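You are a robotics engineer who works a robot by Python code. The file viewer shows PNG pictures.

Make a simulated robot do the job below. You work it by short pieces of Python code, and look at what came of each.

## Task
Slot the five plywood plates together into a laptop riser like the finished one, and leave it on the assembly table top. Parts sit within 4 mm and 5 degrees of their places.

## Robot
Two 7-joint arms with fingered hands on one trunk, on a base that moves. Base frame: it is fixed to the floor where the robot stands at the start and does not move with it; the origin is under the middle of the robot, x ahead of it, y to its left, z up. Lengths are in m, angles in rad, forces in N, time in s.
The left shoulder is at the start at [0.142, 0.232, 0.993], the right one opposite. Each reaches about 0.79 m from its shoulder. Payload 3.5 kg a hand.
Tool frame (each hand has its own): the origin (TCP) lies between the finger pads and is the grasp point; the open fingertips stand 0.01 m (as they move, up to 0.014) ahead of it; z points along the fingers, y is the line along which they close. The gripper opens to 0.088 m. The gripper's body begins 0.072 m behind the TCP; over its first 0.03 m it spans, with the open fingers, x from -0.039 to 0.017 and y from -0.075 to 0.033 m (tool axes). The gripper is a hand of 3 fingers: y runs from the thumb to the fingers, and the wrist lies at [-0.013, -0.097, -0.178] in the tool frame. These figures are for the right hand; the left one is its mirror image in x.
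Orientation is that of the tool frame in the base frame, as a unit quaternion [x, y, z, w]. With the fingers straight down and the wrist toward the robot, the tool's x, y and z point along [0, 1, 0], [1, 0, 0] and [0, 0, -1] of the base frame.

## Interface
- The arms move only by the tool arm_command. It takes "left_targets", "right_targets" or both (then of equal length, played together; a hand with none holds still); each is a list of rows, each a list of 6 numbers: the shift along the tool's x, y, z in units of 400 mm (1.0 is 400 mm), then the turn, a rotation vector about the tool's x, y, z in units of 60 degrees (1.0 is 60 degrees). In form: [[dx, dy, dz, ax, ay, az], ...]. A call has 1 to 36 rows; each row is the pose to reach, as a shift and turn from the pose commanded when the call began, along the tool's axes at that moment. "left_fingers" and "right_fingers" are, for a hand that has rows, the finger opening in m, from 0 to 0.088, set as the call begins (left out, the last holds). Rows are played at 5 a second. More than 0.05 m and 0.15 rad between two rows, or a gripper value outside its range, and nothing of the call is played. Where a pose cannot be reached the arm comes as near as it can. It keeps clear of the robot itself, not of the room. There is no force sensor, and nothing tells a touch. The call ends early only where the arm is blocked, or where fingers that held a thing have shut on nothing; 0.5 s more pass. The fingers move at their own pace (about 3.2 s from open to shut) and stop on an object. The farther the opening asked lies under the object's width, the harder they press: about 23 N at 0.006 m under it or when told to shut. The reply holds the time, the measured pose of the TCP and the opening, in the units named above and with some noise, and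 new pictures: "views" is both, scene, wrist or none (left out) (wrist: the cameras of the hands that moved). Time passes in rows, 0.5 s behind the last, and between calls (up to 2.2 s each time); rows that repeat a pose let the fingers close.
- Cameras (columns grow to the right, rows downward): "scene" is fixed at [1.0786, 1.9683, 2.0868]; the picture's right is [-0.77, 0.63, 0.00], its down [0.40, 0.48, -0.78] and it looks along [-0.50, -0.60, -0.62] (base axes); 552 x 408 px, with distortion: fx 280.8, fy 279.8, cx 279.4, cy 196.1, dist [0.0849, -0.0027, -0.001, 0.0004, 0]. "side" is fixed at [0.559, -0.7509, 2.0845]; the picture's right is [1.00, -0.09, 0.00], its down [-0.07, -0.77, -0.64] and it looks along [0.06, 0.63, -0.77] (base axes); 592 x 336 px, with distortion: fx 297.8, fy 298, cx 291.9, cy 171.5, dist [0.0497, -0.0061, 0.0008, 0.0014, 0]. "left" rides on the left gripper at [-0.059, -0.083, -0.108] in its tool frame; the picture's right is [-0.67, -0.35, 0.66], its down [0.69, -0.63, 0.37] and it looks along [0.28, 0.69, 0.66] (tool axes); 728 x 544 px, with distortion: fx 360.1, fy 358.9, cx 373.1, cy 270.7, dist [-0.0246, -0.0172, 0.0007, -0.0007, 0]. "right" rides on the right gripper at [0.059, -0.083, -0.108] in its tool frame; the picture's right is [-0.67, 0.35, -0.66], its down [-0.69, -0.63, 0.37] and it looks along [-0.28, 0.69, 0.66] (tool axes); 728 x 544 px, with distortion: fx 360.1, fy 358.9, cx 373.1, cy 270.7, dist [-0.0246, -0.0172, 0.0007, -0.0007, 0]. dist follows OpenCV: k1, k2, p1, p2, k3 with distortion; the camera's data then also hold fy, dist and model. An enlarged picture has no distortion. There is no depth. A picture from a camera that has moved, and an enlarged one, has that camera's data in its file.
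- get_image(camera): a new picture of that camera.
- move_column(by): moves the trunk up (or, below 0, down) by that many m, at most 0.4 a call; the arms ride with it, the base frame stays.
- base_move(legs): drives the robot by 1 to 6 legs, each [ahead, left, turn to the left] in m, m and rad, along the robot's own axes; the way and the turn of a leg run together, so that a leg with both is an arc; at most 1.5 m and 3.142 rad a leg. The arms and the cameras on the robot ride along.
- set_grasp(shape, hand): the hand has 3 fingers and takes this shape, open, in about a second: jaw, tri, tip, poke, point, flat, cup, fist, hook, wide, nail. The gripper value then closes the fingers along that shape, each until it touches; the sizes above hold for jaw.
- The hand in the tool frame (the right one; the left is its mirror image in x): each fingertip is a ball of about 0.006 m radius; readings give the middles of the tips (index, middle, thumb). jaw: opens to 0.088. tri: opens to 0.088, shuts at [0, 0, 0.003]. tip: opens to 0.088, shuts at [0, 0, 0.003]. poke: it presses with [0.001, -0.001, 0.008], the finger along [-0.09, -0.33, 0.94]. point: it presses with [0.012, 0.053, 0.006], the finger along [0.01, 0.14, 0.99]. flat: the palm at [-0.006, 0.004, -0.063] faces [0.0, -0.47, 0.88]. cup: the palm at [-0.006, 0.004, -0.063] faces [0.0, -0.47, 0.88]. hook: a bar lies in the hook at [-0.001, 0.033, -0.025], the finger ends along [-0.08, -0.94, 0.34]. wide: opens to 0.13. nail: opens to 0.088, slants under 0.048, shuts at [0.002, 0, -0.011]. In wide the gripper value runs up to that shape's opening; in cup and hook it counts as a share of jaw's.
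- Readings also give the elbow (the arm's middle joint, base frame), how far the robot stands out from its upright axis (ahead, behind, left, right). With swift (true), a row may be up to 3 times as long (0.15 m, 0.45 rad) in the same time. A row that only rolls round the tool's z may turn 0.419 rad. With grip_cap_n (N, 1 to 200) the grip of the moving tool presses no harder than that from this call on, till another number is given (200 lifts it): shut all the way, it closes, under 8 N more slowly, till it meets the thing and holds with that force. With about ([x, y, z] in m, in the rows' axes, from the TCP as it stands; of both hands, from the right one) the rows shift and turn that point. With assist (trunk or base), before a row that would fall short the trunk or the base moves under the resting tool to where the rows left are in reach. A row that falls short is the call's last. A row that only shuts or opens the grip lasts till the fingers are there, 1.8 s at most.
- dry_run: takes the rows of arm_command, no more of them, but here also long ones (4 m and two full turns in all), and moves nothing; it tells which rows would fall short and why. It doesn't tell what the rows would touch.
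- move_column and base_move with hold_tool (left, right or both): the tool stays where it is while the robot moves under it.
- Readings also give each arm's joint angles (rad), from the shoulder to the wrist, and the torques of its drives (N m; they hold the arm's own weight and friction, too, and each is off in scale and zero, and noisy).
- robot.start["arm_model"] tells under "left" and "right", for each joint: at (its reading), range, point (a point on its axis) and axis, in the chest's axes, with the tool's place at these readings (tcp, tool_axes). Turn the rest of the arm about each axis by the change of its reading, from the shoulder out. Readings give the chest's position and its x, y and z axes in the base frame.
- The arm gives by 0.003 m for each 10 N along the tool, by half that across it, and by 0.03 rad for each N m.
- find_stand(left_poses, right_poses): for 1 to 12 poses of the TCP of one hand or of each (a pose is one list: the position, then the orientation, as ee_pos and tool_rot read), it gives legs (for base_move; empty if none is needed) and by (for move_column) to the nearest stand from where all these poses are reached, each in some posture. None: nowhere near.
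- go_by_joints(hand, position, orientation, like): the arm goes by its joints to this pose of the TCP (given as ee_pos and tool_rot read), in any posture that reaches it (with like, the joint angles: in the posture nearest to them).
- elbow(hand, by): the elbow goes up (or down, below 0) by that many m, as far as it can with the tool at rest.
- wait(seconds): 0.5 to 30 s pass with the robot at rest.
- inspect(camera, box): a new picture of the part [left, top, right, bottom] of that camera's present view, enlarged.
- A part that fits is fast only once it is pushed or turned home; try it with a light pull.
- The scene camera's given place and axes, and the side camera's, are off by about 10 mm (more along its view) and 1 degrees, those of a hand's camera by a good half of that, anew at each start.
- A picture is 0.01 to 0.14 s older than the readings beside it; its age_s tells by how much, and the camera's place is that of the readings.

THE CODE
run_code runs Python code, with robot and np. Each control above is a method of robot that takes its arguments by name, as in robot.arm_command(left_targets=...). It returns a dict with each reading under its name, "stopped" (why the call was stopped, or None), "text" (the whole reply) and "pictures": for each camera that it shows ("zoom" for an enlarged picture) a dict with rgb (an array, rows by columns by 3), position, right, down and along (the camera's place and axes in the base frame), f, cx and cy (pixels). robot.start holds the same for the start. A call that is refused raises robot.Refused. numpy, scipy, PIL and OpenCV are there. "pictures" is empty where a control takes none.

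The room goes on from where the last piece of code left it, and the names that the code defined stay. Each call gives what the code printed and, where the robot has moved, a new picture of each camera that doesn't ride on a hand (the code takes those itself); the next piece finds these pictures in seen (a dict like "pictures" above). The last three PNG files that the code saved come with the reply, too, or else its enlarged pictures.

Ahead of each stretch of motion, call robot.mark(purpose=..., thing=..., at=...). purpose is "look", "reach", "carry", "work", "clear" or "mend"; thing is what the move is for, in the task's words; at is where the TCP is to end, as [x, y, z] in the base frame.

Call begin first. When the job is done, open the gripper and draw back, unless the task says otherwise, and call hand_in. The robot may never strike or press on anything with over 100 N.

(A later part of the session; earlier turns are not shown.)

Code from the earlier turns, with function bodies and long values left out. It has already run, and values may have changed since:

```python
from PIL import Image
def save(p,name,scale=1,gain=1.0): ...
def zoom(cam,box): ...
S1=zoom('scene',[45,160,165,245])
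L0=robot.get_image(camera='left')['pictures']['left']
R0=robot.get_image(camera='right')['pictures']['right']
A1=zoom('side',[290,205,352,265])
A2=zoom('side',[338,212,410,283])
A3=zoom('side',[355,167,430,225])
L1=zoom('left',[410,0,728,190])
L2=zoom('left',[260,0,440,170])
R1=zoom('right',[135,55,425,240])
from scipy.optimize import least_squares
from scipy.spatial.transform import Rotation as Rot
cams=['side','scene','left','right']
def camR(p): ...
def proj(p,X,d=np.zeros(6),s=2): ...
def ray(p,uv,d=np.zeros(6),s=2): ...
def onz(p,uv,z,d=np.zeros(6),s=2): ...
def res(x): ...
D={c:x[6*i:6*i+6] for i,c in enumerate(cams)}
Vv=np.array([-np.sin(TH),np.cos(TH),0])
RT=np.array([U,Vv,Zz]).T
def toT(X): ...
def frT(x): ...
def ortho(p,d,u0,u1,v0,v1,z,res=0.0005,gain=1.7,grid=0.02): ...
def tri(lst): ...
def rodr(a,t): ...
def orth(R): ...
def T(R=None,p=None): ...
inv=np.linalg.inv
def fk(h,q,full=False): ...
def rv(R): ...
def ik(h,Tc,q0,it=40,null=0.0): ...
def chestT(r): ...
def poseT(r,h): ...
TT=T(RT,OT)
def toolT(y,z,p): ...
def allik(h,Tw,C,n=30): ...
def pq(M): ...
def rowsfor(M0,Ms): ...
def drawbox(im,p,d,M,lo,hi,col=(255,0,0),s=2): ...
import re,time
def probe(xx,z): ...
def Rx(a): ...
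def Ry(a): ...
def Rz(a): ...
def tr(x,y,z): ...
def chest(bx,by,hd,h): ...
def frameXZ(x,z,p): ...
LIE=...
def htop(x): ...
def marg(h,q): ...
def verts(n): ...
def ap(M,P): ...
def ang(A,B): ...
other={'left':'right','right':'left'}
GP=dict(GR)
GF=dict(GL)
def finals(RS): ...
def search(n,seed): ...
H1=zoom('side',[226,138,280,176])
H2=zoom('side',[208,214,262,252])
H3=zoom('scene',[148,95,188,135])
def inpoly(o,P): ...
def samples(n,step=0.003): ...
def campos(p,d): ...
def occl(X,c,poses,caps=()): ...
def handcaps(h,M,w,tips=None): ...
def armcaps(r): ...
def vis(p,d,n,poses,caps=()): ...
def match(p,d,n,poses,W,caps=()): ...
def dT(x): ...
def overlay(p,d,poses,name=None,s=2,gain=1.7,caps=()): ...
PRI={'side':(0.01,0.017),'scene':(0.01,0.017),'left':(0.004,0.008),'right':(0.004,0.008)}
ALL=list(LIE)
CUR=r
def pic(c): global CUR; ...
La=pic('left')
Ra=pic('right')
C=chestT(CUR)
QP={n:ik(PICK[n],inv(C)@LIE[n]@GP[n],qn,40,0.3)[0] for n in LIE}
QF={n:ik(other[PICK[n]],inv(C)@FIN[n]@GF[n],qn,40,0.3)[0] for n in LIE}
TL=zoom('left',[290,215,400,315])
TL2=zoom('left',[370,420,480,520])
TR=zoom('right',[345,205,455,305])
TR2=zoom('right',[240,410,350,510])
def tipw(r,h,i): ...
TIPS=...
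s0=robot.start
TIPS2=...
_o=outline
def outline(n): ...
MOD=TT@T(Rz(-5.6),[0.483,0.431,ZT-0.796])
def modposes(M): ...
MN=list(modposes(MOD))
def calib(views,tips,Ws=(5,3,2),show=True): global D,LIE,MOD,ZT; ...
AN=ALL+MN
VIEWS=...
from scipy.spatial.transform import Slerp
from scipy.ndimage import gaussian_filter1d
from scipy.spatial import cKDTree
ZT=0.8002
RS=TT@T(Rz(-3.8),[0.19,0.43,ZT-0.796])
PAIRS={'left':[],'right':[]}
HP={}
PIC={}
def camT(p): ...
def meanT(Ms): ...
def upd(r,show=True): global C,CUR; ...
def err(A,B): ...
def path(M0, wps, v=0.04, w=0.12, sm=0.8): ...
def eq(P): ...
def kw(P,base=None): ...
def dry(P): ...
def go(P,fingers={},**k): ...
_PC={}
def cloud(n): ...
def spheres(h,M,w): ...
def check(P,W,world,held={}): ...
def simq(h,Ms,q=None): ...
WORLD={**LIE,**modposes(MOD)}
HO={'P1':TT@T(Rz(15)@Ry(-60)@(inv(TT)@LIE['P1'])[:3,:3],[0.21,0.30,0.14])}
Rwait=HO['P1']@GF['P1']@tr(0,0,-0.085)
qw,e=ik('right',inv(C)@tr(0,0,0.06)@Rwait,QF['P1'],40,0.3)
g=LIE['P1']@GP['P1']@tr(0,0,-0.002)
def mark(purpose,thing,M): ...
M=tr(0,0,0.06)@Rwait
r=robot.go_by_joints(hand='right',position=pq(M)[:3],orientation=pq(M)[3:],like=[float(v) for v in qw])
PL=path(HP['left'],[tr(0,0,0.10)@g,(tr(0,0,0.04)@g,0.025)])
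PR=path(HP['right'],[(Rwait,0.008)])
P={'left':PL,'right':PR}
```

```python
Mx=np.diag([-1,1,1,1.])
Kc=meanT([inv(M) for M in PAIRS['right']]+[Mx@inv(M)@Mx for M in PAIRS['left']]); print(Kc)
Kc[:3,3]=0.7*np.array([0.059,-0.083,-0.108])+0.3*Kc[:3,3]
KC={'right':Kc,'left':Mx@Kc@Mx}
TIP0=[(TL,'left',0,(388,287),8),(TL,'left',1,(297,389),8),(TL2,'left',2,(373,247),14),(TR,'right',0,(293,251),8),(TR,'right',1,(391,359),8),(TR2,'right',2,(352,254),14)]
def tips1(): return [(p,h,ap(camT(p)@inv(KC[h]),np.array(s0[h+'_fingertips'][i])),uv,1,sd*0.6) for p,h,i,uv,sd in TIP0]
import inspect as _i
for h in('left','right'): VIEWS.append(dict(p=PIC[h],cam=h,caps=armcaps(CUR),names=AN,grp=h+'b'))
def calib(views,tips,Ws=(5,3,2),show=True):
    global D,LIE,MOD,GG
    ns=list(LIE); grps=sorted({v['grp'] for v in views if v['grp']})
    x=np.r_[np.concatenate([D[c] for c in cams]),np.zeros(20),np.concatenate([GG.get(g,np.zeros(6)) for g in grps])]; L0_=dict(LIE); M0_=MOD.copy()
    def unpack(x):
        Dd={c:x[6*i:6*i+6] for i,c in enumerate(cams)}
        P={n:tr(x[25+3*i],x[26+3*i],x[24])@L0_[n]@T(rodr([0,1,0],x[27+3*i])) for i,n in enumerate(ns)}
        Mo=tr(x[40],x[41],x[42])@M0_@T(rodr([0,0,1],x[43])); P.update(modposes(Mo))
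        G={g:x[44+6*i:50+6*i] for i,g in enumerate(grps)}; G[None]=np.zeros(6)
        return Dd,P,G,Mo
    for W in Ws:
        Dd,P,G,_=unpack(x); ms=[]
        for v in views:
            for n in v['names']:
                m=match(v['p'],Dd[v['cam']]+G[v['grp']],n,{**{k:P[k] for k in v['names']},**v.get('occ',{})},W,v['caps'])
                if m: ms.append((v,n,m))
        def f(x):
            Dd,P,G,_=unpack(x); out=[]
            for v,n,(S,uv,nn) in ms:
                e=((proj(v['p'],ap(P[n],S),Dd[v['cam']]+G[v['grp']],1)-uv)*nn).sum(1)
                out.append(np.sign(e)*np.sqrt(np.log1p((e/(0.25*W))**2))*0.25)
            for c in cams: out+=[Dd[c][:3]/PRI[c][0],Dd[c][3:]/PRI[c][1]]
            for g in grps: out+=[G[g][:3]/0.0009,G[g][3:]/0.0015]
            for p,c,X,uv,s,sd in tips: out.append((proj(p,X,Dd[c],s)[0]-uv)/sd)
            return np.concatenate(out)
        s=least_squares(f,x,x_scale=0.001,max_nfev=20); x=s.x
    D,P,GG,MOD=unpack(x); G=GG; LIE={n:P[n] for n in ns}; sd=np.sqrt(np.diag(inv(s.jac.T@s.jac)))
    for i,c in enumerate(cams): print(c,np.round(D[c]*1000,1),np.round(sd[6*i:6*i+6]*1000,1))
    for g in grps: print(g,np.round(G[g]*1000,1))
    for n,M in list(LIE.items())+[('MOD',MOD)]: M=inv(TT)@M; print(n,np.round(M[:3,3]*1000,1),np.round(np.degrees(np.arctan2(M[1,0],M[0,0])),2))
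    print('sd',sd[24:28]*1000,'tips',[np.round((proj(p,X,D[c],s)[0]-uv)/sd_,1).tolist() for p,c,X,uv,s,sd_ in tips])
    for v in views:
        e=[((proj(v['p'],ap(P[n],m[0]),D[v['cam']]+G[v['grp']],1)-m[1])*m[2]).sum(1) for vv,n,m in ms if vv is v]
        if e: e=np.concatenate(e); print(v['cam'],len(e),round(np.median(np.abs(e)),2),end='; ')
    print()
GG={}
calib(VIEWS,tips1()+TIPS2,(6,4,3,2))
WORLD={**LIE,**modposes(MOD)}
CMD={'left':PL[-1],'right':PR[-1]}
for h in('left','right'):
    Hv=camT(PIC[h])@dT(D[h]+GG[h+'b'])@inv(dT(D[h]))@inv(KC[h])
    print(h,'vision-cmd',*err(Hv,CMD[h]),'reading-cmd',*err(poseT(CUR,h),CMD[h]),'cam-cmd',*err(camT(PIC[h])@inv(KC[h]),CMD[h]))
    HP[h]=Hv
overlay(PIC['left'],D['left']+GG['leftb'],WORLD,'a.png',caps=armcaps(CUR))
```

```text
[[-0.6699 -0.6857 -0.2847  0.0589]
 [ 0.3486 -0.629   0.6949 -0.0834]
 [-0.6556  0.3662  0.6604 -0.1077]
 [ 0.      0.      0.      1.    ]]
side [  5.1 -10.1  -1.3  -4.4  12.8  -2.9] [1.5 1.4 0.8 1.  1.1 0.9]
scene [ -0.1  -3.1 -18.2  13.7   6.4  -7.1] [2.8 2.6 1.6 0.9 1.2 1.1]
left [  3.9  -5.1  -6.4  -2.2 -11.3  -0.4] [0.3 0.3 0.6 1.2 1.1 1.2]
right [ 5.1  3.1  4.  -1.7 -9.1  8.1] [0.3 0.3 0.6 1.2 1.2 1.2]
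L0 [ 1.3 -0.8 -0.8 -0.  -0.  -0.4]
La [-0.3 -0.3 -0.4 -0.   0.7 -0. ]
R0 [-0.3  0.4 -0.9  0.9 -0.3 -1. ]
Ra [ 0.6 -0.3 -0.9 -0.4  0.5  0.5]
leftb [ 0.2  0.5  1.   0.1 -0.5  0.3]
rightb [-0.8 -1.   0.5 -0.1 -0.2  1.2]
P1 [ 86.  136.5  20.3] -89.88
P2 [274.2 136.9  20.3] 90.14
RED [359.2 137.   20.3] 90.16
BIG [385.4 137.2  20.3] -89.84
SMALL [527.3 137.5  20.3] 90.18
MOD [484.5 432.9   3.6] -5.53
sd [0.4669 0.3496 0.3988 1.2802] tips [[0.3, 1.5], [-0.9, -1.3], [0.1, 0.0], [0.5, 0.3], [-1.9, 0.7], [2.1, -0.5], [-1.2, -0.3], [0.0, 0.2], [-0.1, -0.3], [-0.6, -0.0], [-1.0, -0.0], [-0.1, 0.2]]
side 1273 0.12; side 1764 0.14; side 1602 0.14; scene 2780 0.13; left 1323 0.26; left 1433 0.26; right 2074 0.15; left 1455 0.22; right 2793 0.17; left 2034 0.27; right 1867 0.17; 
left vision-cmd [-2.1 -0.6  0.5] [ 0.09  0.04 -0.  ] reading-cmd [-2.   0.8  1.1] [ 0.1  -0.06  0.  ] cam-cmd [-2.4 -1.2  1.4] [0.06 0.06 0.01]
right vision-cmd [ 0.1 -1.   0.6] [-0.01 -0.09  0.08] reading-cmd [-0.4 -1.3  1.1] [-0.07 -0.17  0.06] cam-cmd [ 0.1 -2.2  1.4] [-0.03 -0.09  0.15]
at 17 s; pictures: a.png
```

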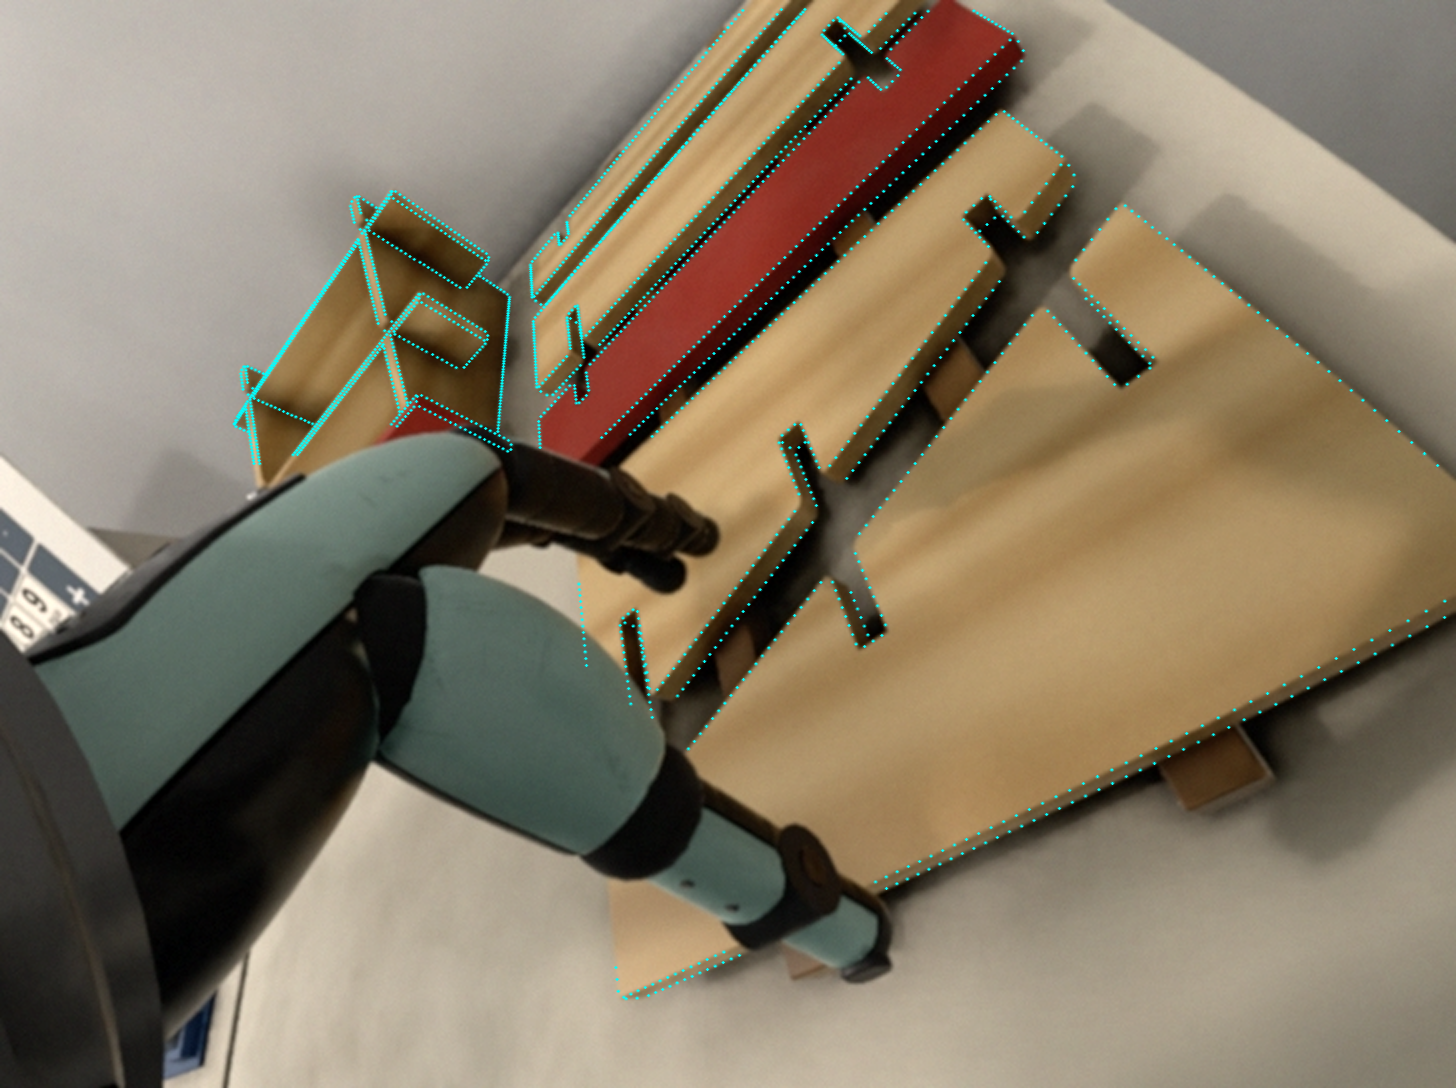

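```python
_hc=handcaps
def handcaps(h,M,w,tips=None):
    sx=1 if h=='right' else -1; v=lambda x,y,z: ap(M,np.array([sx*x,y,z])); k=w/0.088
    return _hc(h,M,w)+[(v(.002,-.02-.008*k,-.045),v(.002,-.016,-.066),.015)]
DC={}
def fit(views,free,static,Ws=(6,4,2.5,1.5),prior=(0.01,0.1),planar=(),show=True):
    # views: list of (pic,cam). free: {name:pose}. Hand cameras get a small own offset. 
    caps=armcaps(CUR); ns=list(free); hs=sorted({c for p,c in views if c in('left','right')})
    x=np.zeros(6*len(ns)+6*len(hs))
    def unpack(x):
        P=dict(static); P.update({n:free[n]@tr(0,0,.04)@dT(x[6*i:6*i+6])@tr(0,0,-.04) for i,n in enumerate(ns)})
        Dd=dict(D); Dd.update({h:D[h]+x[6*(len(ns)+i):6*(len(ns)+i+1)] for i,h in enumerate(hs)}); return P,Dd
    for i,h in enumerate(hs):
        if h in DC: x[6*(len(ns)+i):6*(len(ns)+i+1)]=DC[h]-D[h]
    sig=np.concatenate([np.repeat(prior,3)]*len(ns)+[np.repeat((0.0008,0.001),3)]*len(hs))
    for W in Ws:
        P,Dd=unpack(x); ms=[(p,c,n,match(p,Dd[c],n,P,W if n in free or c not in DC else min(W,3),caps)) for p,c in views for n in P if n in free or c in hs]; ms=[m for m in ms if m[3]]
        def f(x):
            P,Dd=unpack(x); out=[x/sig]
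            for p,c,n,(S,uv,nn) in ms:
                e=((proj(p,ap(P[n],S),Dd[c],1)-uv)*nn).sum(1); out.append(np.sign(e)*np.sqrt(np.log1p((e/(0.3*W))**2))*0.3)
            for n in planar: out.append([(P[n][2,3]-ZT)/0.0003,P[n][2,0]/0.001,P[n][2,1]/0.001])
            return np.concatenate(out)
        s=least_squares(f,x,x_scale=0.001,max_nfev=25); x=s.x
    P,Dd=unpack(x); sd=np.sqrt(np.diag(inv(s.jac.T@s.jac)))
    for h in hs: DC[h]=Dd[h]; HP[h]=camT(PIC[h])@dT(Dd[h])@inv(dT(D[h]))@inv(KC[h])
    if show:
      for i,n in enumerate(ns):
        print(n,'shift',*err(P[n],free[n]),'sd',np.round(sd[6*i:6*i+3]*1000,2),np.round(np.degrees(sd[6*i+3:6*i+6]),2),[(c,len(m[0]),round(float(np.median(np.abs(((proj(p,ap(P[n],m[0]),Dd[c],1)-m[1])*m[2]).sum(1)))),2)) for p,c,k,m in ms if k==n])
    return {n:P[n] for n in ns}
def upd(r,show=True):
    global CUR,C
    CUR=r; C=chestT(r); DC.clear()
    for h in('left','right'): PIC[h]=pic(h)
    fit([(PIC[h],h) for h in PIC],{},WORLD,Ws=(4,2.5,1.5))
    for h in('left','right'):
        if show: print(h,np.round(toT(HP[h][:3,3])*1000,1),'w',r[h+'_grip_width'],'q',np.round(r[h+'_joint angles'],2),'tips',r[h+'_fingertips'],'elb',np.round(toT(r[h+'_elbow']),2),'read-vis',err(poseT(r,h),HP[h])[0])
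    if show: print('t',r['time_s'],'stopped',r['stopped'],'chest',r['chest position'])
    if r['stopped']: print(r['text'])
def both(poses,name='a.png',gain=1.3):
    Image.fromarray(np.hstack([overlay(PIC[h],DC.get(h,D[h]),poses,s=1,gain=gain,caps=armcaps(CUR)) for h in('left','right')])).save(name)
SIDE0=robot.start['pictures']['side']; SCENE0=robot.start['pictures']['scene']
def zoomat(cam,X,m=4):
    p={'side':SIDE0,'scene':SCENE0,**PIC}[cam]; q=proj(p,X,DC.get(cam,D[cam]),1); H,W=p['rgb'].shape[:2]
    b=[max(0,q[:,0].min()-m),max(0,q[:,1].min()-m),min(W,q[:,0].max()+m),min(H,q[:,1].max()+m)]
    return zoom(cam,[int(round(v)) for v in b])
ZT=0.7998
g=LIE['P1']@GP['P1']@tr(0,0,-0.002)
mark('reach','first side plate',g)
go({'left':path(HP['left'],[(g,0.014)])})
Z=zoomat('left',ap(HP['left'],np.array([[0,.06,0],[0,-.06,0],[-.04,0,0]])),20); save(Z,'b.png',1,1.8)
both({})
```

```text
left [122.9 150.9  22.6] w 0.0879 q [ 1.59 -0.21 -1.56  1.34  1.3  -1.82  2.45] tips [[-0.0046, 0.0489, 0.0021], [0.0095, 0.0505, 0.0022], [0.0, -0.0506, 0.0011]] elb [0.   0.42 0.28] read-vis [-0.6 -0.5  0.6]
right [294.8 288.7 277.4] w 0.0396 q [ 1.81  0.87 -1.28  1.3   2.34 -2.    1.52] tips [[0.0042, 0.0263, 0.0029], [-0.0087, 0.026, 0.0032], [0.0, -0.0262, 0.003]] elb [0.15 0.04 0.44] read-vis [-0.5 -0.2  0.5]
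t 18.1 stopped None chest [0.4146, 0.1824, 1.1434]
left err [ 0.7 -0.3  0.3] [0.14 0.06 0.01]
at 18 s; pictures: scene, side, b.png, a.png
```

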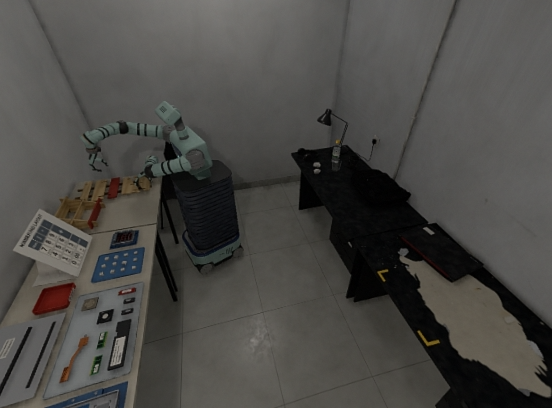

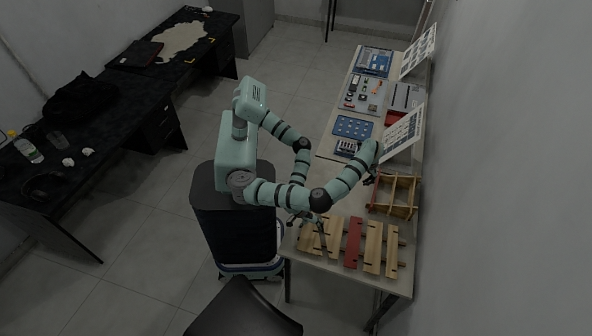

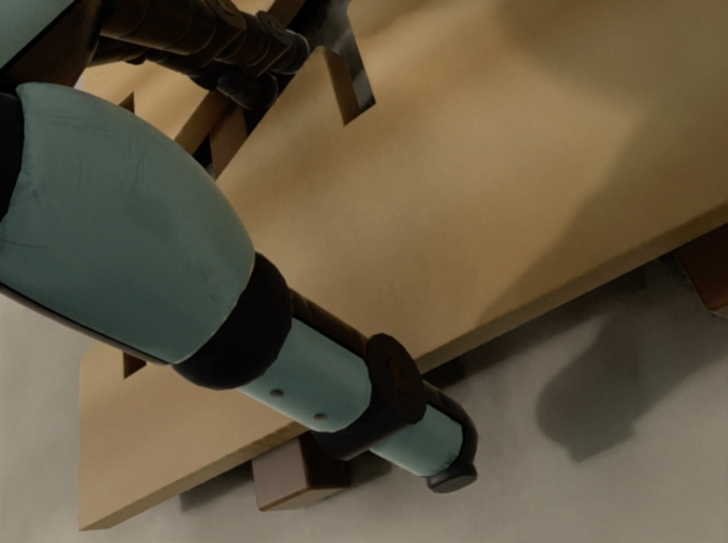

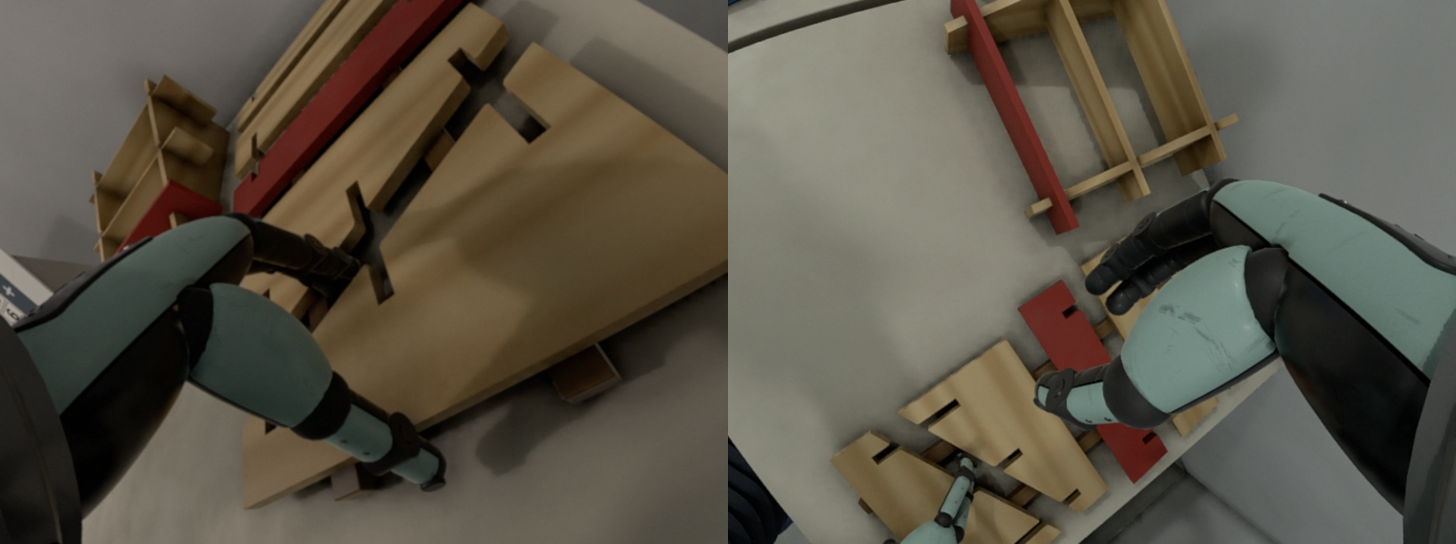

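```python
VIEWS.append(dict(p=PIC['left'],cam='left',caps=armcaps(CUR),names=AN,grp='leftc'))
def grip(h,w,n=1,**k):
    r=robot.arm_command(**{h+'_targets':[[0.]*6]*n,h+'_fingers':float(w)},**k); upd(r); return r
WORLD.pop('P1')
r=grip('left',0.064,views='wrist')
print(inv(poseT(r,'left'))@camT(r['pictures']['left']),KC['left'])
F=fit([(PIC[h],h) for h in PIC],{'P1':LIE['P1']},WORLD)
print(ap(inv(F['P1'])@HP['left'],CUR['left_fingertips'])*1000)
Z=zoomat('left',ap(HP['left'],np.array([[0,.06,0],[0,-.06,0],[-.04,0,0]])),20); save(Z,'b.png',1,1.8)
both(F)
```

```text
left [122.6 150.9  22.9] w 0.0732 q [ 1.59 -0.21 -1.56  1.34  1.3  -1.82  2.45] tips [[-0.0044, 0.0417, 0.0044], [0.0096, 0.0401, 0.0035], [-0.0002, -0.0384, 0.0046]] elb [0.   0.42 0.28] read-vis [-0.4 -0.6  0.5]
right [294.8 288.6 277.6] w 0.0396 q [ 1.81  0.87 -1.28  1.3   2.34 -2.    1.52] tips [[0.0042, 0.0263, 0.0029], [-0.0087, 0.026, 0.0032], [0.0, -0.0262, 0.003]] elb [0.15 0.04 0.44] read-vis [-0.6 -0.2  0.4]
t 19.1 stopped None chest [0.4145, 0.1824, 1.1434]
[[-0.6692  0.6861  0.2854 -0.0583]
 [-0.3495 -0.6296  0.6938 -0.0827]
 [ 0.6557  0.3646  0.6611 -0.1076]
 [ 0.      0.      0.      1.    ]] [[-0.6699  0.6857  0.2847 -0.059 ]
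 [-0.3486 -0.629   0.6949 -0.0831]
 [ 0.6556  0.3662  0.6604 -0.1079]
 [ 0.      0.      0.      1.    ]]
P1 shift [ 1.9 -0.4 -4.7] [ 1.03 -3.71 -0.05] sd [0.19 0.28 0.2 ] [0.42 0.08 0.26] [('left', 182, 0.3), ('right', 221, 0.54)]
[[-17.738    2.827   77.0744]
 [-31.2579   1.8774  73.1147]
 [ -7.9272  -2.2727  -2.3701]]
at 19 s; pictures: scene, side, b.png, a.png
```

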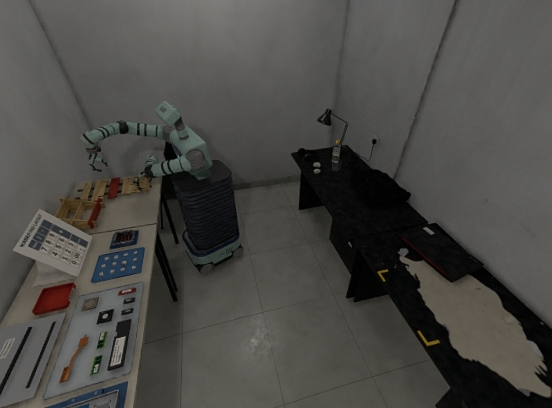

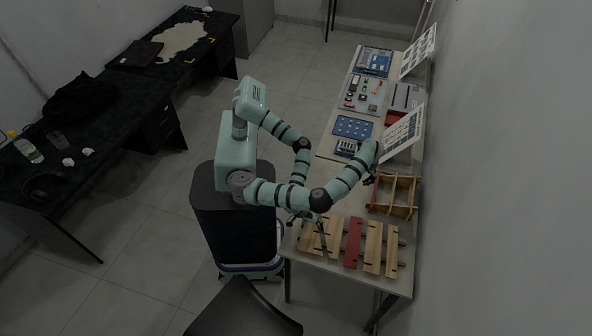

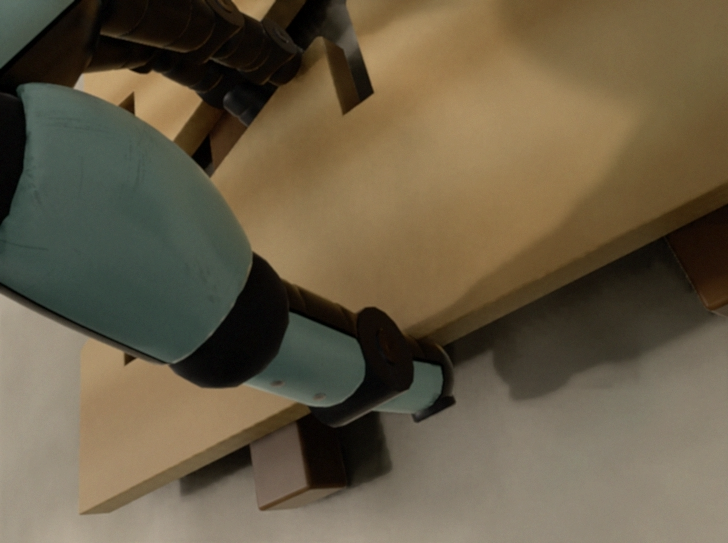

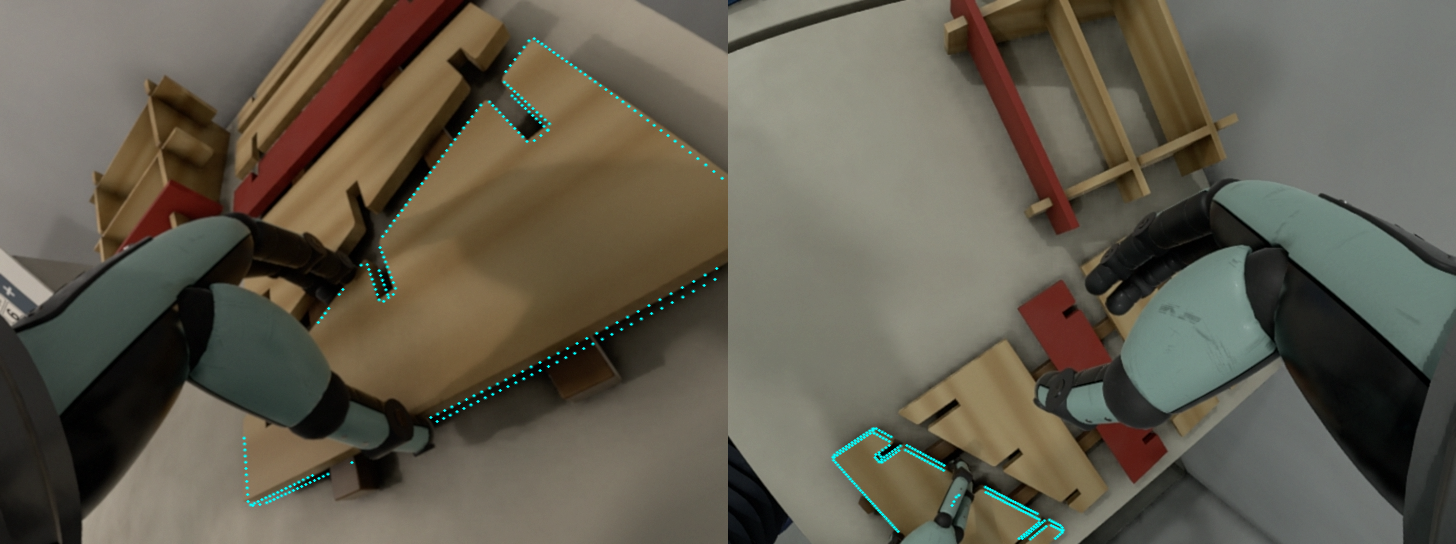

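```python
def gn(views,n,M,static,Ws,caps):
    for W in Ws:
        A=[];b=[]
        for p,c in views:
            d=DC.get(c,D[c]); m=match(p,d,n,{**static,n:M},W,caps)
            if not m: continue
            S,uv,nn=m; f=lambda Mx_:((proj(p,ap(Mx_,S),d,1)-uv)*nn).sum(1); e=f(M)
            A.append(np.stack([(f(M@dT(np.eye(6)[i]*1e-5))-e)/1e-5 for i in range(6)],1)); b.append(e)
        if not A: return M,0
        A=np.vstack(A);b=np.concatenate(b); x=np.zeros(6)
        for k in range(6):
            w=1/(1+((b+A@x)/(0.3*W))**2); x=-np.linalg.solve((A.T*w)@A+np.diag([1e5]*3+[1e3]*3),(A.T*w)@b)
        M=M@dT(x)
    return M,np.exp(-0.5*((b+A@x)/0.5)**2).sum()
def find(views,n,M0,static,N=14,sd=(0.004,0.04),**k):
    caps=armcaps(CUR); rg=np.random.default_rng(1); out=[]
    near={a:b for a,b in static.items() if a[0]!='M' and abs(b[2,2])>0.5}
    for i in range(N):
        M=M0@tr(0,0,.04)@dT(rg.normal(0,1,6)*np.repeat(sd,3)*(i>0))@tr(0,0,-.04)
        out.append(gn(views,n,M,near,(14,9,6,4,2.5),caps))
    out.sort(key=lambda a:-a[1]); print('scores',[round(a[1]) for a in out])
    M=fit(views,{n:out[0][0]},static,Ws=(2.5,1.5),**k)[n]; print(n,'from expected',*err(M,M0)); return M
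t0=time.time()
Fp=find([(PIC[h],h) for h in PIC],'P1',LIE['P1'],WORLD); print(time.time()-t0)
print(ap(inv(Fp)@HP['left'],CUR['left_fingertips'])*1000)
both({'P1':Fp})
Gp=inv(Fp)@HP['left']
PL=path(HP['left'],[(tr(0,0,0.045)@HP['left'],0.012),HO['P1']@Gp],v=0.03,w=0.1)
dry({'left':PL}); simq('left',PL); check({'left':PL},dict(left=0.073,right=0.04),WORLD,{'left':('P1',Gp)})
PR=path(HP['right'],[(HO['P1']@GF['P1'],0.015)])
dry({'left':PL,'right':[HP['right']]*len(PL)+PR}); check({'left':[PL[-1]],'right':PR},dict(left=0.073,right=0.04),WORLD,{'left':('P1',Gp)})
```

```text
scores [335, 334, 334, 334, 334, 217, 214, 200, 200, 185, 169, 166, 125, 117]
P1 shift [-0.3 -0.1 -0.4] [-0.05 -0.26 -0.03] sd [0.16 0.18 0.16] [0.22 0.06 0.14] [('left', 237, 0.14), ('right', 217, 0.17)]
P1 from expected [ 2.6 -0.1  0. ] [ 0.04 -0.06 -0.34]
1.5896954536437988
[[-17.7313   1.9644  75.7947]
 [-31.2169   1.0383  71.7141]
 [ -7.5146   2.0533  -3.7622]]
{'left': 17} every row is in reach
left [ 1.08  0.11 -1.31  1.69 -0.   -2.22  2.39] margin 0.2 e 0.0
{'left-table': (10, 0), 'left-P2': (9, 0), '*P1-table': (14, 0), '*P1-P2': (24, 0)}
{'left': 17, 'right': 26} every row is in reach
{'*P1-right': (13, 8), 'hands': (27, 8)}
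at 19 s; pictures: scene, side, a.png
```

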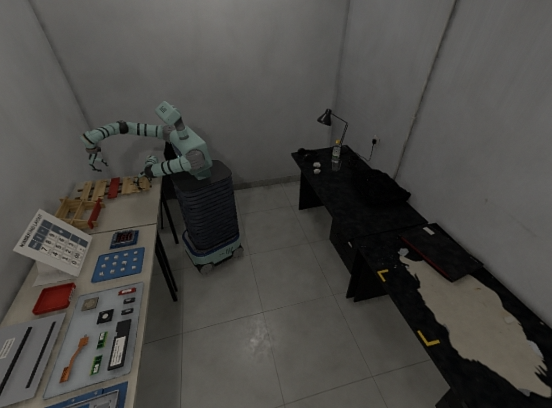

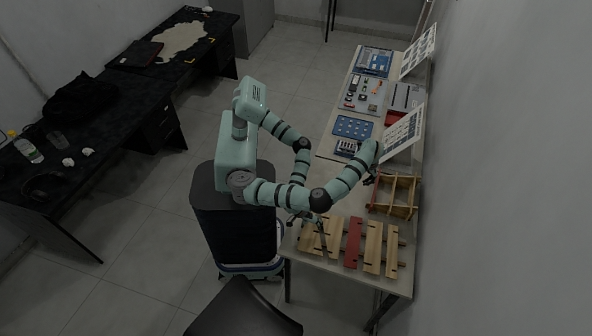

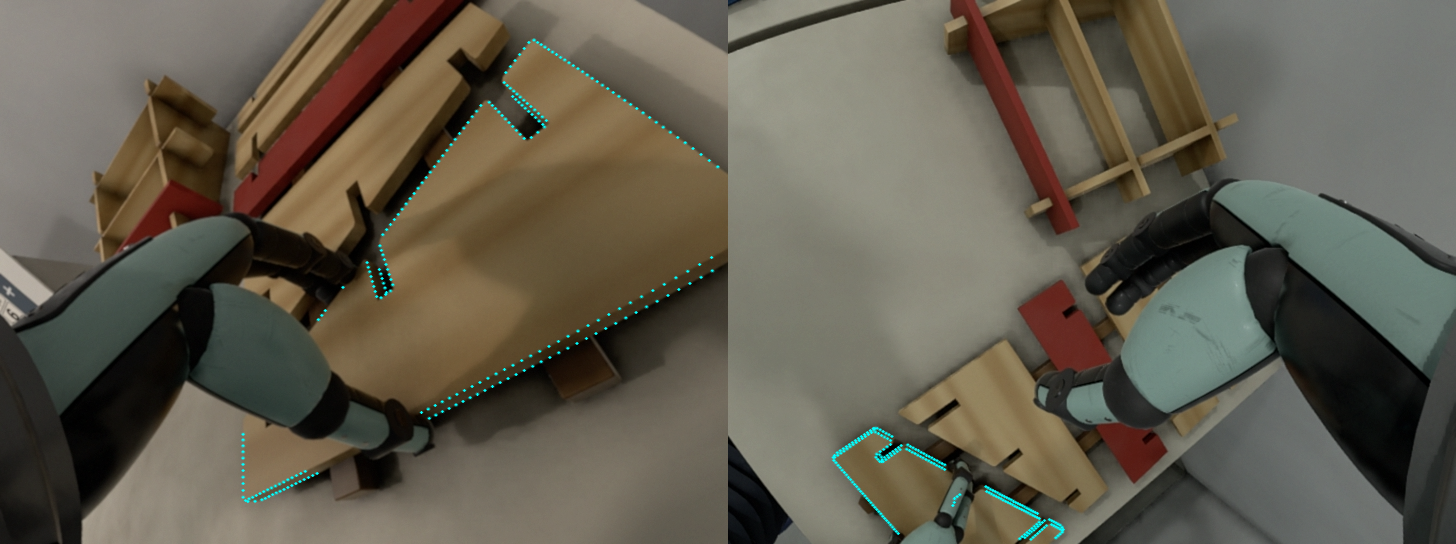

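```python
HV=lambda: [(PIC[h],h) for h in PIC]
mark('carry','first side plate',HO['P1']@Gp)
go({'left':path(HP['left'],[(tr(0,0,0.03)@HP['left'],0.012)])})
Fp=find(HV(),'P1',HP['left']@inv(Gp),WORLD)
print(ap(inv(Fp)@HP['left'],CUR['left_fingertips'])*1000)
if ang(Fp,HP['left']@inv(Gp))<np.radians(4) and Fp[2,3]>LIE['P1'][2,3]+0.02:
    Gp=inv(Fp)@HP['left']
    go({'left':path(HP['left'],[(tr(0,0,0.015)@HP['left'],0.015),HO['P1']@Gp],v=0.03,w=0.1)})
    Fp=find(HV(),'P1',HP['left']@inv(Gp),WORLD)
    print(ap(inv(Fp)@HP['left'],CUR['left_fingertips'])*1000)
both({'P1':Fp})
```

```text
left [123.1 150.8  53.1] w 0.0731 q [ 1.64 -0.18 -1.5   1.39  1.37 -1.89  2.47] tips [[-0.0044, 0.0417, 0.0044], [0.0104, 0.0399, 0.0036], [-0.0002, -0.0384, 0.0046]] elb [0.01 0.43 0.3 ] read-vis [ 0.8  0.2 -0.3]
right [294.7 288.6 277.6] w 0.0396 q [ 1.81  0.87 -1.28  1.31  2.34 -2.    1.52] tips [[0.0042, 0.0263, 0.0029], [-0.0087, 0.026, 0.0032], [0.0, -0.0262, 0.003]] elb [0.15 0.04 0.44] read-vis [-0.6 -0.2  0.4]
t 20.4 stopped None chest [0.4146, 0.1823, 1.1434]
left err [ 0.5 -0.1  0.2] [0.06 0.02 0.03]
scores [371, 370, 370, 370, 370, 370, 369, 368, 298, 161, 159, 146, 141, 132]
P1 shift [-0. -0. -0.] [-0.03  0.01 -0.01] sd [0.17 0.2  0.16] [0.23 0.06 0.13] [('left', 235, 0.18), ('right', 190, 0.14)]
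P1 from expected [-0.4 -0.3 -0.6] [3.78 0.92 0.34]
[[-17.4373   1.2202  76.2205]
 [-31.7208   1.4035  71.8766]
 [ -7.6527   1.9423  -3.3875]]
left [219.6 320.  169.9] w 0.072 q [ 1.35  0.19 -1.56  1.75  0.46 -2.49  2.87] tips [[-0.0053, 0.0411, 0.0034], [0.0094, 0.0395, 0.0038], [0.0002, -0.0403, 0.0038]] elb [-0.    0.55  0.23] read-vis [-0.1 -0.4  0.5]
right [294.8 289.1 277.2] w 0.0396 q [ 1.81  0.87 -1.28  1.31  2.33 -2.    1.52] tips [[0.0042, 0.0263, 0.0029], [-0.0087, 0.026, 0.0032], [0.0, -0.0262, 0.003]] elb [0.15 0.03 0.44] read-vis [-0.6 -0.1  0.3]
t 23.7 stopped None chest [0.4158, 0.1826, 1.1454]
left err [-0.8  1.8 -1.1] [-0.25  0.03  0.03]
scores [357, 357, 357, 357, 357, 357, 357, 356, 356, 190, 140, 124, 122, 91]
P1 shift [ 0.1 -0.2  0. ] [0.04 0.03 0.  ] sd [0.16 0.15 0.19] [0.11 0.06 0.06] [('left', 248, 0.17), ('right', 278, 0.22)]
P1 from expected [-1.1 -0.6 -0.4] [-0.36 -0.22 -2.16]
[[-17.4548   0.313   76.3661]
 [-31.585    1.1556  72.0723]
 [ -7.7198   1.5393  -4.6283]]
at 24 s; pictures: scene, side, a.png
```

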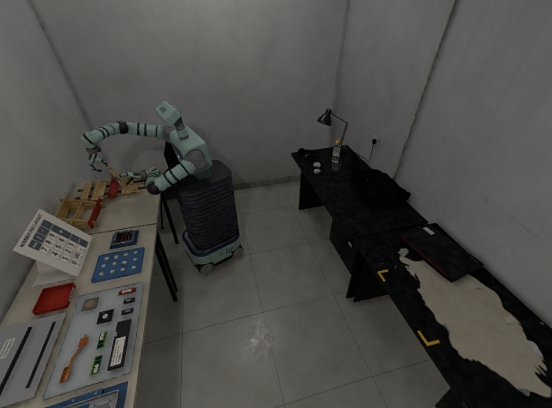

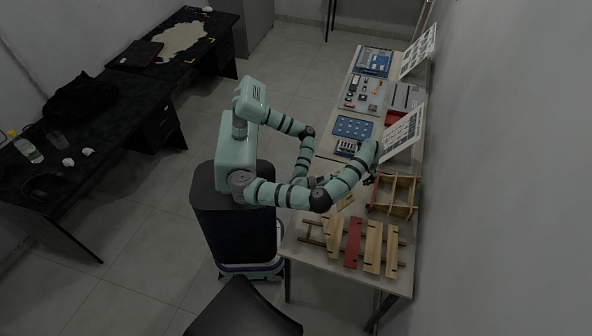

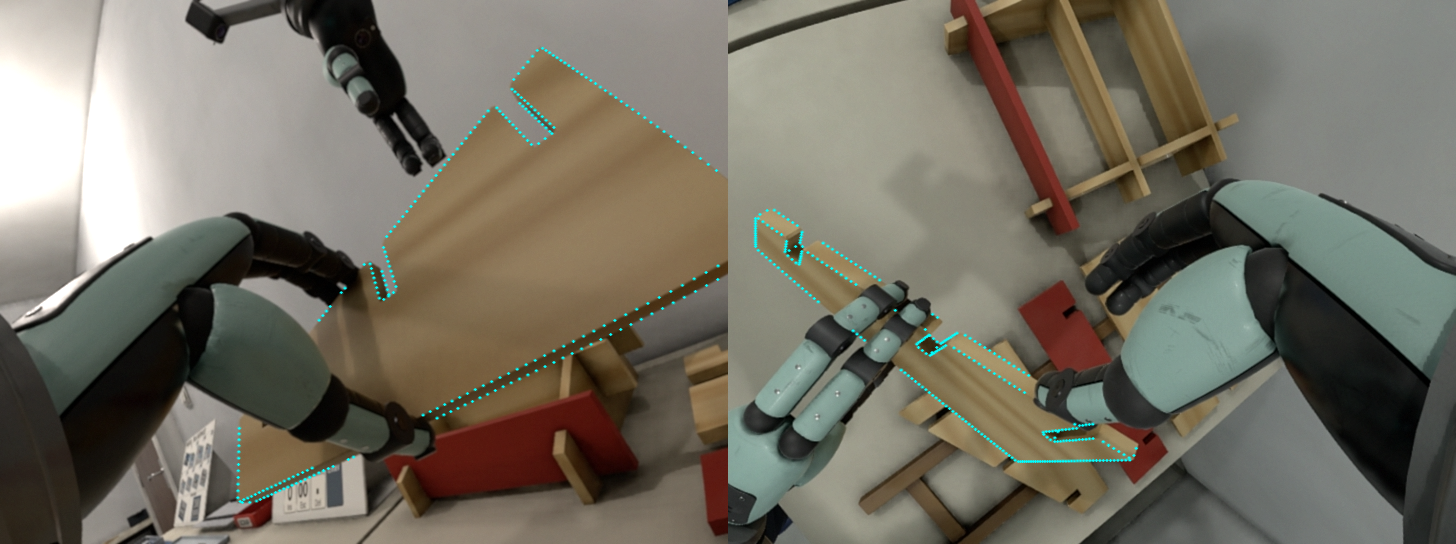

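```python
g=Fp@GF['P1']
P={'right':path(HP['right'],[(g@tr(0,0,-0.035),0.018),(g,0.014)])}
check(P,dict(left=0.073,right=0.028),WORLD,{'left':('P1',inv(Fp)@HP['left'])})
assert dry(P)
mark('reach','first side plate',g)
go(P,dict(right=0.028))
Fp=find(HV(),'P1',Fp,WORLD,N=3); print(inv(Fp)@HP['right'])
if abs((inv(Fp)@HP['right'])[1,3])<0.002:
    grip('right',0.0)
    Fp=find(HV(),'P1',Fp,WORLD,N=6); print(inv(Fp)@HP['right'])
    for h in HP: print(h,ap(inv(Fp)@HP[h],CUR[h+'_fingertips'])*1000)
both({'P1':Fp})
```

```text
{'*P1-right': (7, 7), 'hands': (28, 7)}
{'right': 8} every row is in reach
left [219.9 319.8 170.1] w 0.072 q [ 1.35  0.19 -1.56  1.75  0.46 -2.49  2.87] tips [[-0.0053, 0.0411, 0.0034], [0.0094, 0.0395, 0.0038], [0.0002, -0.0403, 0.0038]] elb [-0.    0.55  0.23] read-vis [-0.2 -0.4  0.4]
right [249.4 278.9 201.4] w 0.0282 q [ 1.68  0.96 -1.32  1.62  2.17 -1.83  1.67] tips [[0.0054, 0.0208, 0.003], [-0.0088, 0.02, 0.0026], [0.0004, -0.0199, 0.0022]] elb [0.15 0.   0.41] read-vis [0.1 0.4 0.3]
t 25.6 stopped None chest [0.4156, 0.1825, 1.1453]
right err [-1.2  0.  -0.8] [-0.45 -0.16  0.07]
scores [311, 311, 310]
P1 shift [ 0.  -0.1 -0.1] [ 0.04  0.06 -0.01] sd [0.15 0.17 0.17] [0.1  0.06 0.06] [('left', 243, 0.22), ('right', 237, 0.26)]
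P1 from expected [ 0.2 -0.2  0. ] [ 0.   -0.11 -0.01]
[[-1.      0.003   0.0076  0.0314]
 [ 0.0029  1.     -0.0012 -0.0006]
 [-0.0076 -0.0012 -1.      0.0717]
 [ 0.      0.      0.      1.    ]]
left [219.9 319.6 170.3] w 0.0717 q [ 1.35  0.19 -1.56  1.75  0.47 -2.49  2.87] tips [[-0.0035, 0.0394, 0.0041], [0.0094, 0.0395, 0.0038], [-0.0009, -0.0399, 0.0035]] elb [-0.    0.56  0.23] read-vis [-0.8 -0.3  0.8]
right [249.6 279.4 202.4] w 0.002 q [ 1.68  0.96 -1.32  1.62  2.18 -1.83  1.67] tips [[0.0039, 0.0058, 0.0033], [-0.0122, 0.0047, 0.0029], [-0.0001, -0.0103, 0.002]] elb [0.15 0.   0.41] read-vis [-1.3 -0.2 -1. ]
t 27.7 stopped None chest [0.4156, 0.1825, 1.1453]
scores [339, 337, 272, 108, 84, 75]
P1 shift [ 0.  -0.1 -0.1] [ 0.02  0.1  -0.03] sd [0.15 0.17 0.17] [0.11 0.05 0.06] [('left', 244, 0.16), ('right', 247, 0.29)]
P1 from expected [ 0.1 -1.4  0.5] [-1.98 -0.66 -1.91]
[[-0.999  -0.0432 -0.0109  0.0306]
 [-0.0431  0.999  -0.0068  0.0012]
 [ 0.0112 -0.0063 -0.9999  0.072 ]
 [ 0.      0.      0.      1.    ]]
left [[-18.8216   1.0362  74.5861]
 [-31.5492   0.5315  72.5213]
 [ -8.099    1.1659  -4.0308]]
right [[26.4273  6.7986 68.6877]
 [42.5632  6.3971 68.9149]
 [31.1333 -9.1046 70.0444]]
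at 28 s; pictures: scene, side, a.png
```

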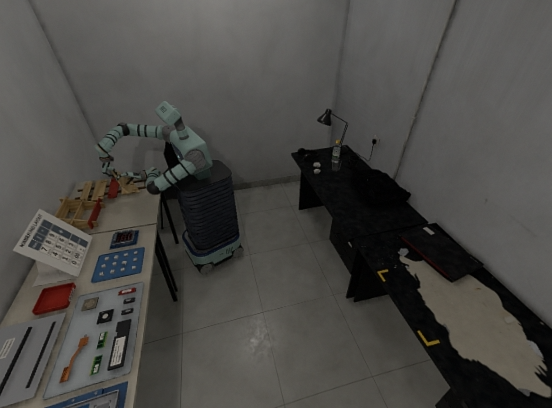

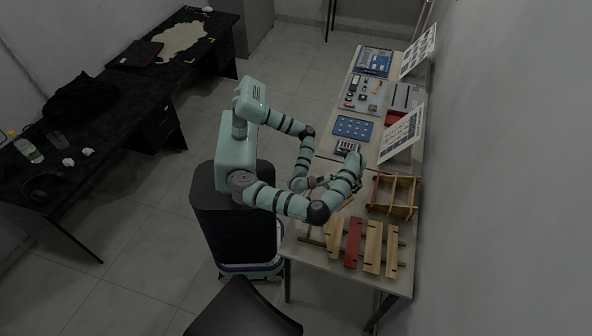

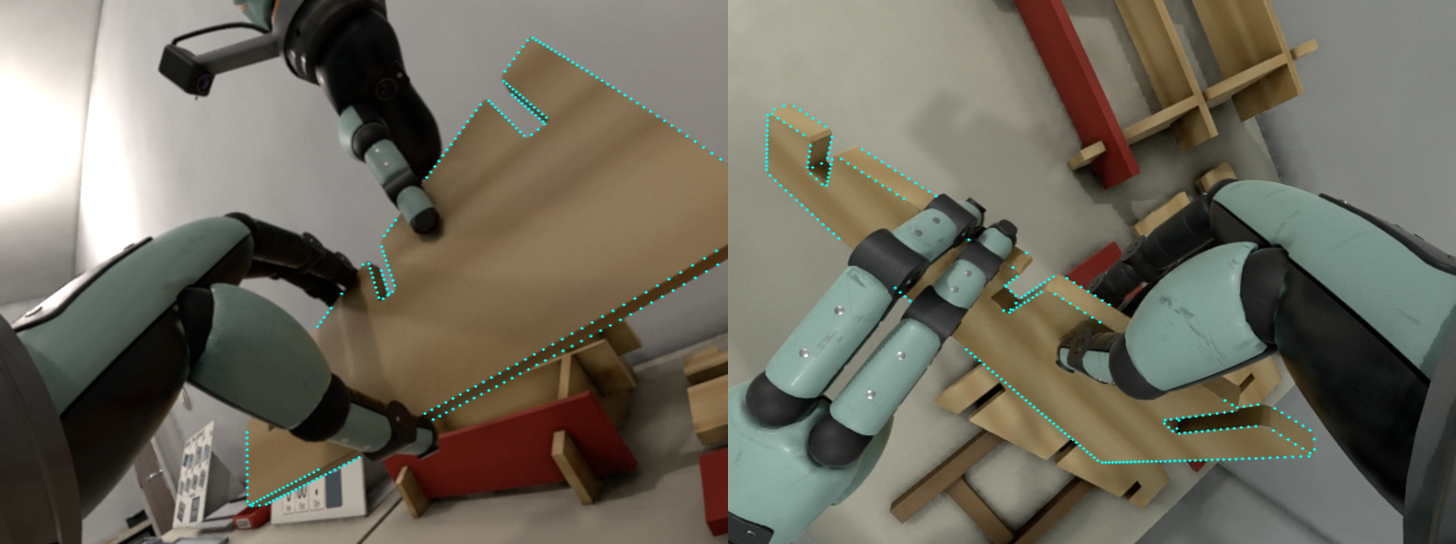

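```python
RS=TT@T(Rz(-3.8),[0.19,0.43,ZT-0.796]); FIN=finals(RS)
Gf=inv(Fp)@HP['right']
GF['P2']=toolT([0,-1,0],[0,0,-1],[0.027,0,0.071])
HO['P2']=TT@toolT([0.68,-0.27,-0.68],[-0.2,0.82,-0.53],[0.29,0.30,0.27])@inv(GP['P2'])
Lg=HO['P2']@GF['P2']; print((inv(TT)@Lg))
Lwatch=Lg.copy(); Lwatch[:3,3]=frT([0.15,0.50,0.22])
print(np.round(proj(dict(PIC['left'],**dict(zip(('right','down','along','position'),(Lwatch@KC['left'])[:3].T))),ap(FIN['P1'],np.array([[-.11,0,0],[.11,0,0],[.11,0,.12]])),D['left'],1)))
back=HP['left']@tr(0,0,-0.035)
PL=[HP['left']]*3+path(HP['left'],[(back,0.015),T(None,0.06*Vv)@back,Lwatch],v=0.03)
pre=tr(0,0,0.02)@FIN['P1']@Gf
PR=[HP['right']]*10+path(HP['right'],[tr(0,0,0.03)@pre,(pre,0.01)],v=0.03,w=0.1)
P={'left':PL,'right':PR}; dry(P); ql=simq('left',PL); qr=simq('right',PR)
check(P,dict(left=0.088,right=0.004),WORLD,{'right':('P1',Gf)})
check({h:p[7:] for h,p in P.items()},dict(left=0.088,right=0.004),WORLD,{'right':('P1',Gf)})
W2={k:v for k,v in WORLD.items() if k!='P2'}; W2['P1']=FIN['P1']
g2=LIE['P2']@GP['P2']
P2={'right':path(g2,[(tr(0,0,.04)@g2,0.012),tr(0,0,.12)@g2,HO['P2']@GP['P2']],v=0.03,w=0.1),'left':[Lg@tr(0,0,-0.085)]}
check(P2,dict(left=0.04,right=0.073),W2,{'right':('P2',GP['P2'])}); simq('right',P2['right'],QP['P2']); simq('left',path(Lwatch,[Lg]),ql)
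check({'right':[HO['P2']@GP['P2']],'left':[Lg]},dict(left=0.03,right=0.088),W2,{'right':('P2',GP['P2'])})
```

```text
[[ 0.8115  0.2007  0.5488  0.301 ]
 [ 0.4437 -0.8228 -0.3552  0.3282]
 [ 0.3803  0.5318 -0.7567  0.3095]
 [ 0.      0.      0.      1.    ]]
[[788. 194.]
 [572. 346.]
 [467. 306.]]
{'left': 22, 'right': 30} every row is in reach
left [ 1.    1.29 -0.89  2.06 -1.02  0.44  1.79] margin 0.19 e 0.0
right [ 1.07  0.83 -0.88  1.76  1.75 -1.27  0.09] margin 0.68 e 0.0
{'*P1-left': (3, 0), 'hands': (28, 0), '*P1-table': (20, 29), '*P1-RED': (49, 22)}
{'*P1-left': (16, 1), '*P1-table': (20, 22), '*P1-RED': (49, 15)}
{'*P2-left': (42, 16), 'right-table': (8, 0), 'right-RED': (10, 0), '*P2-table': (14, 0), '*P2-RED': (27, 0)}
right [ 1.24  1.05 -0.68  1.78  1.93 -1.61  2.57] margin 0.25 e 0.0
left [ 1.72  0.72 -1.32  1.49 -1.16  0.34  2.26] margin 0.46 e 0.0
{'*P2-left': (8, 0), 'hands': (15, 0)}
at 28 s; pictures: scene, side
```

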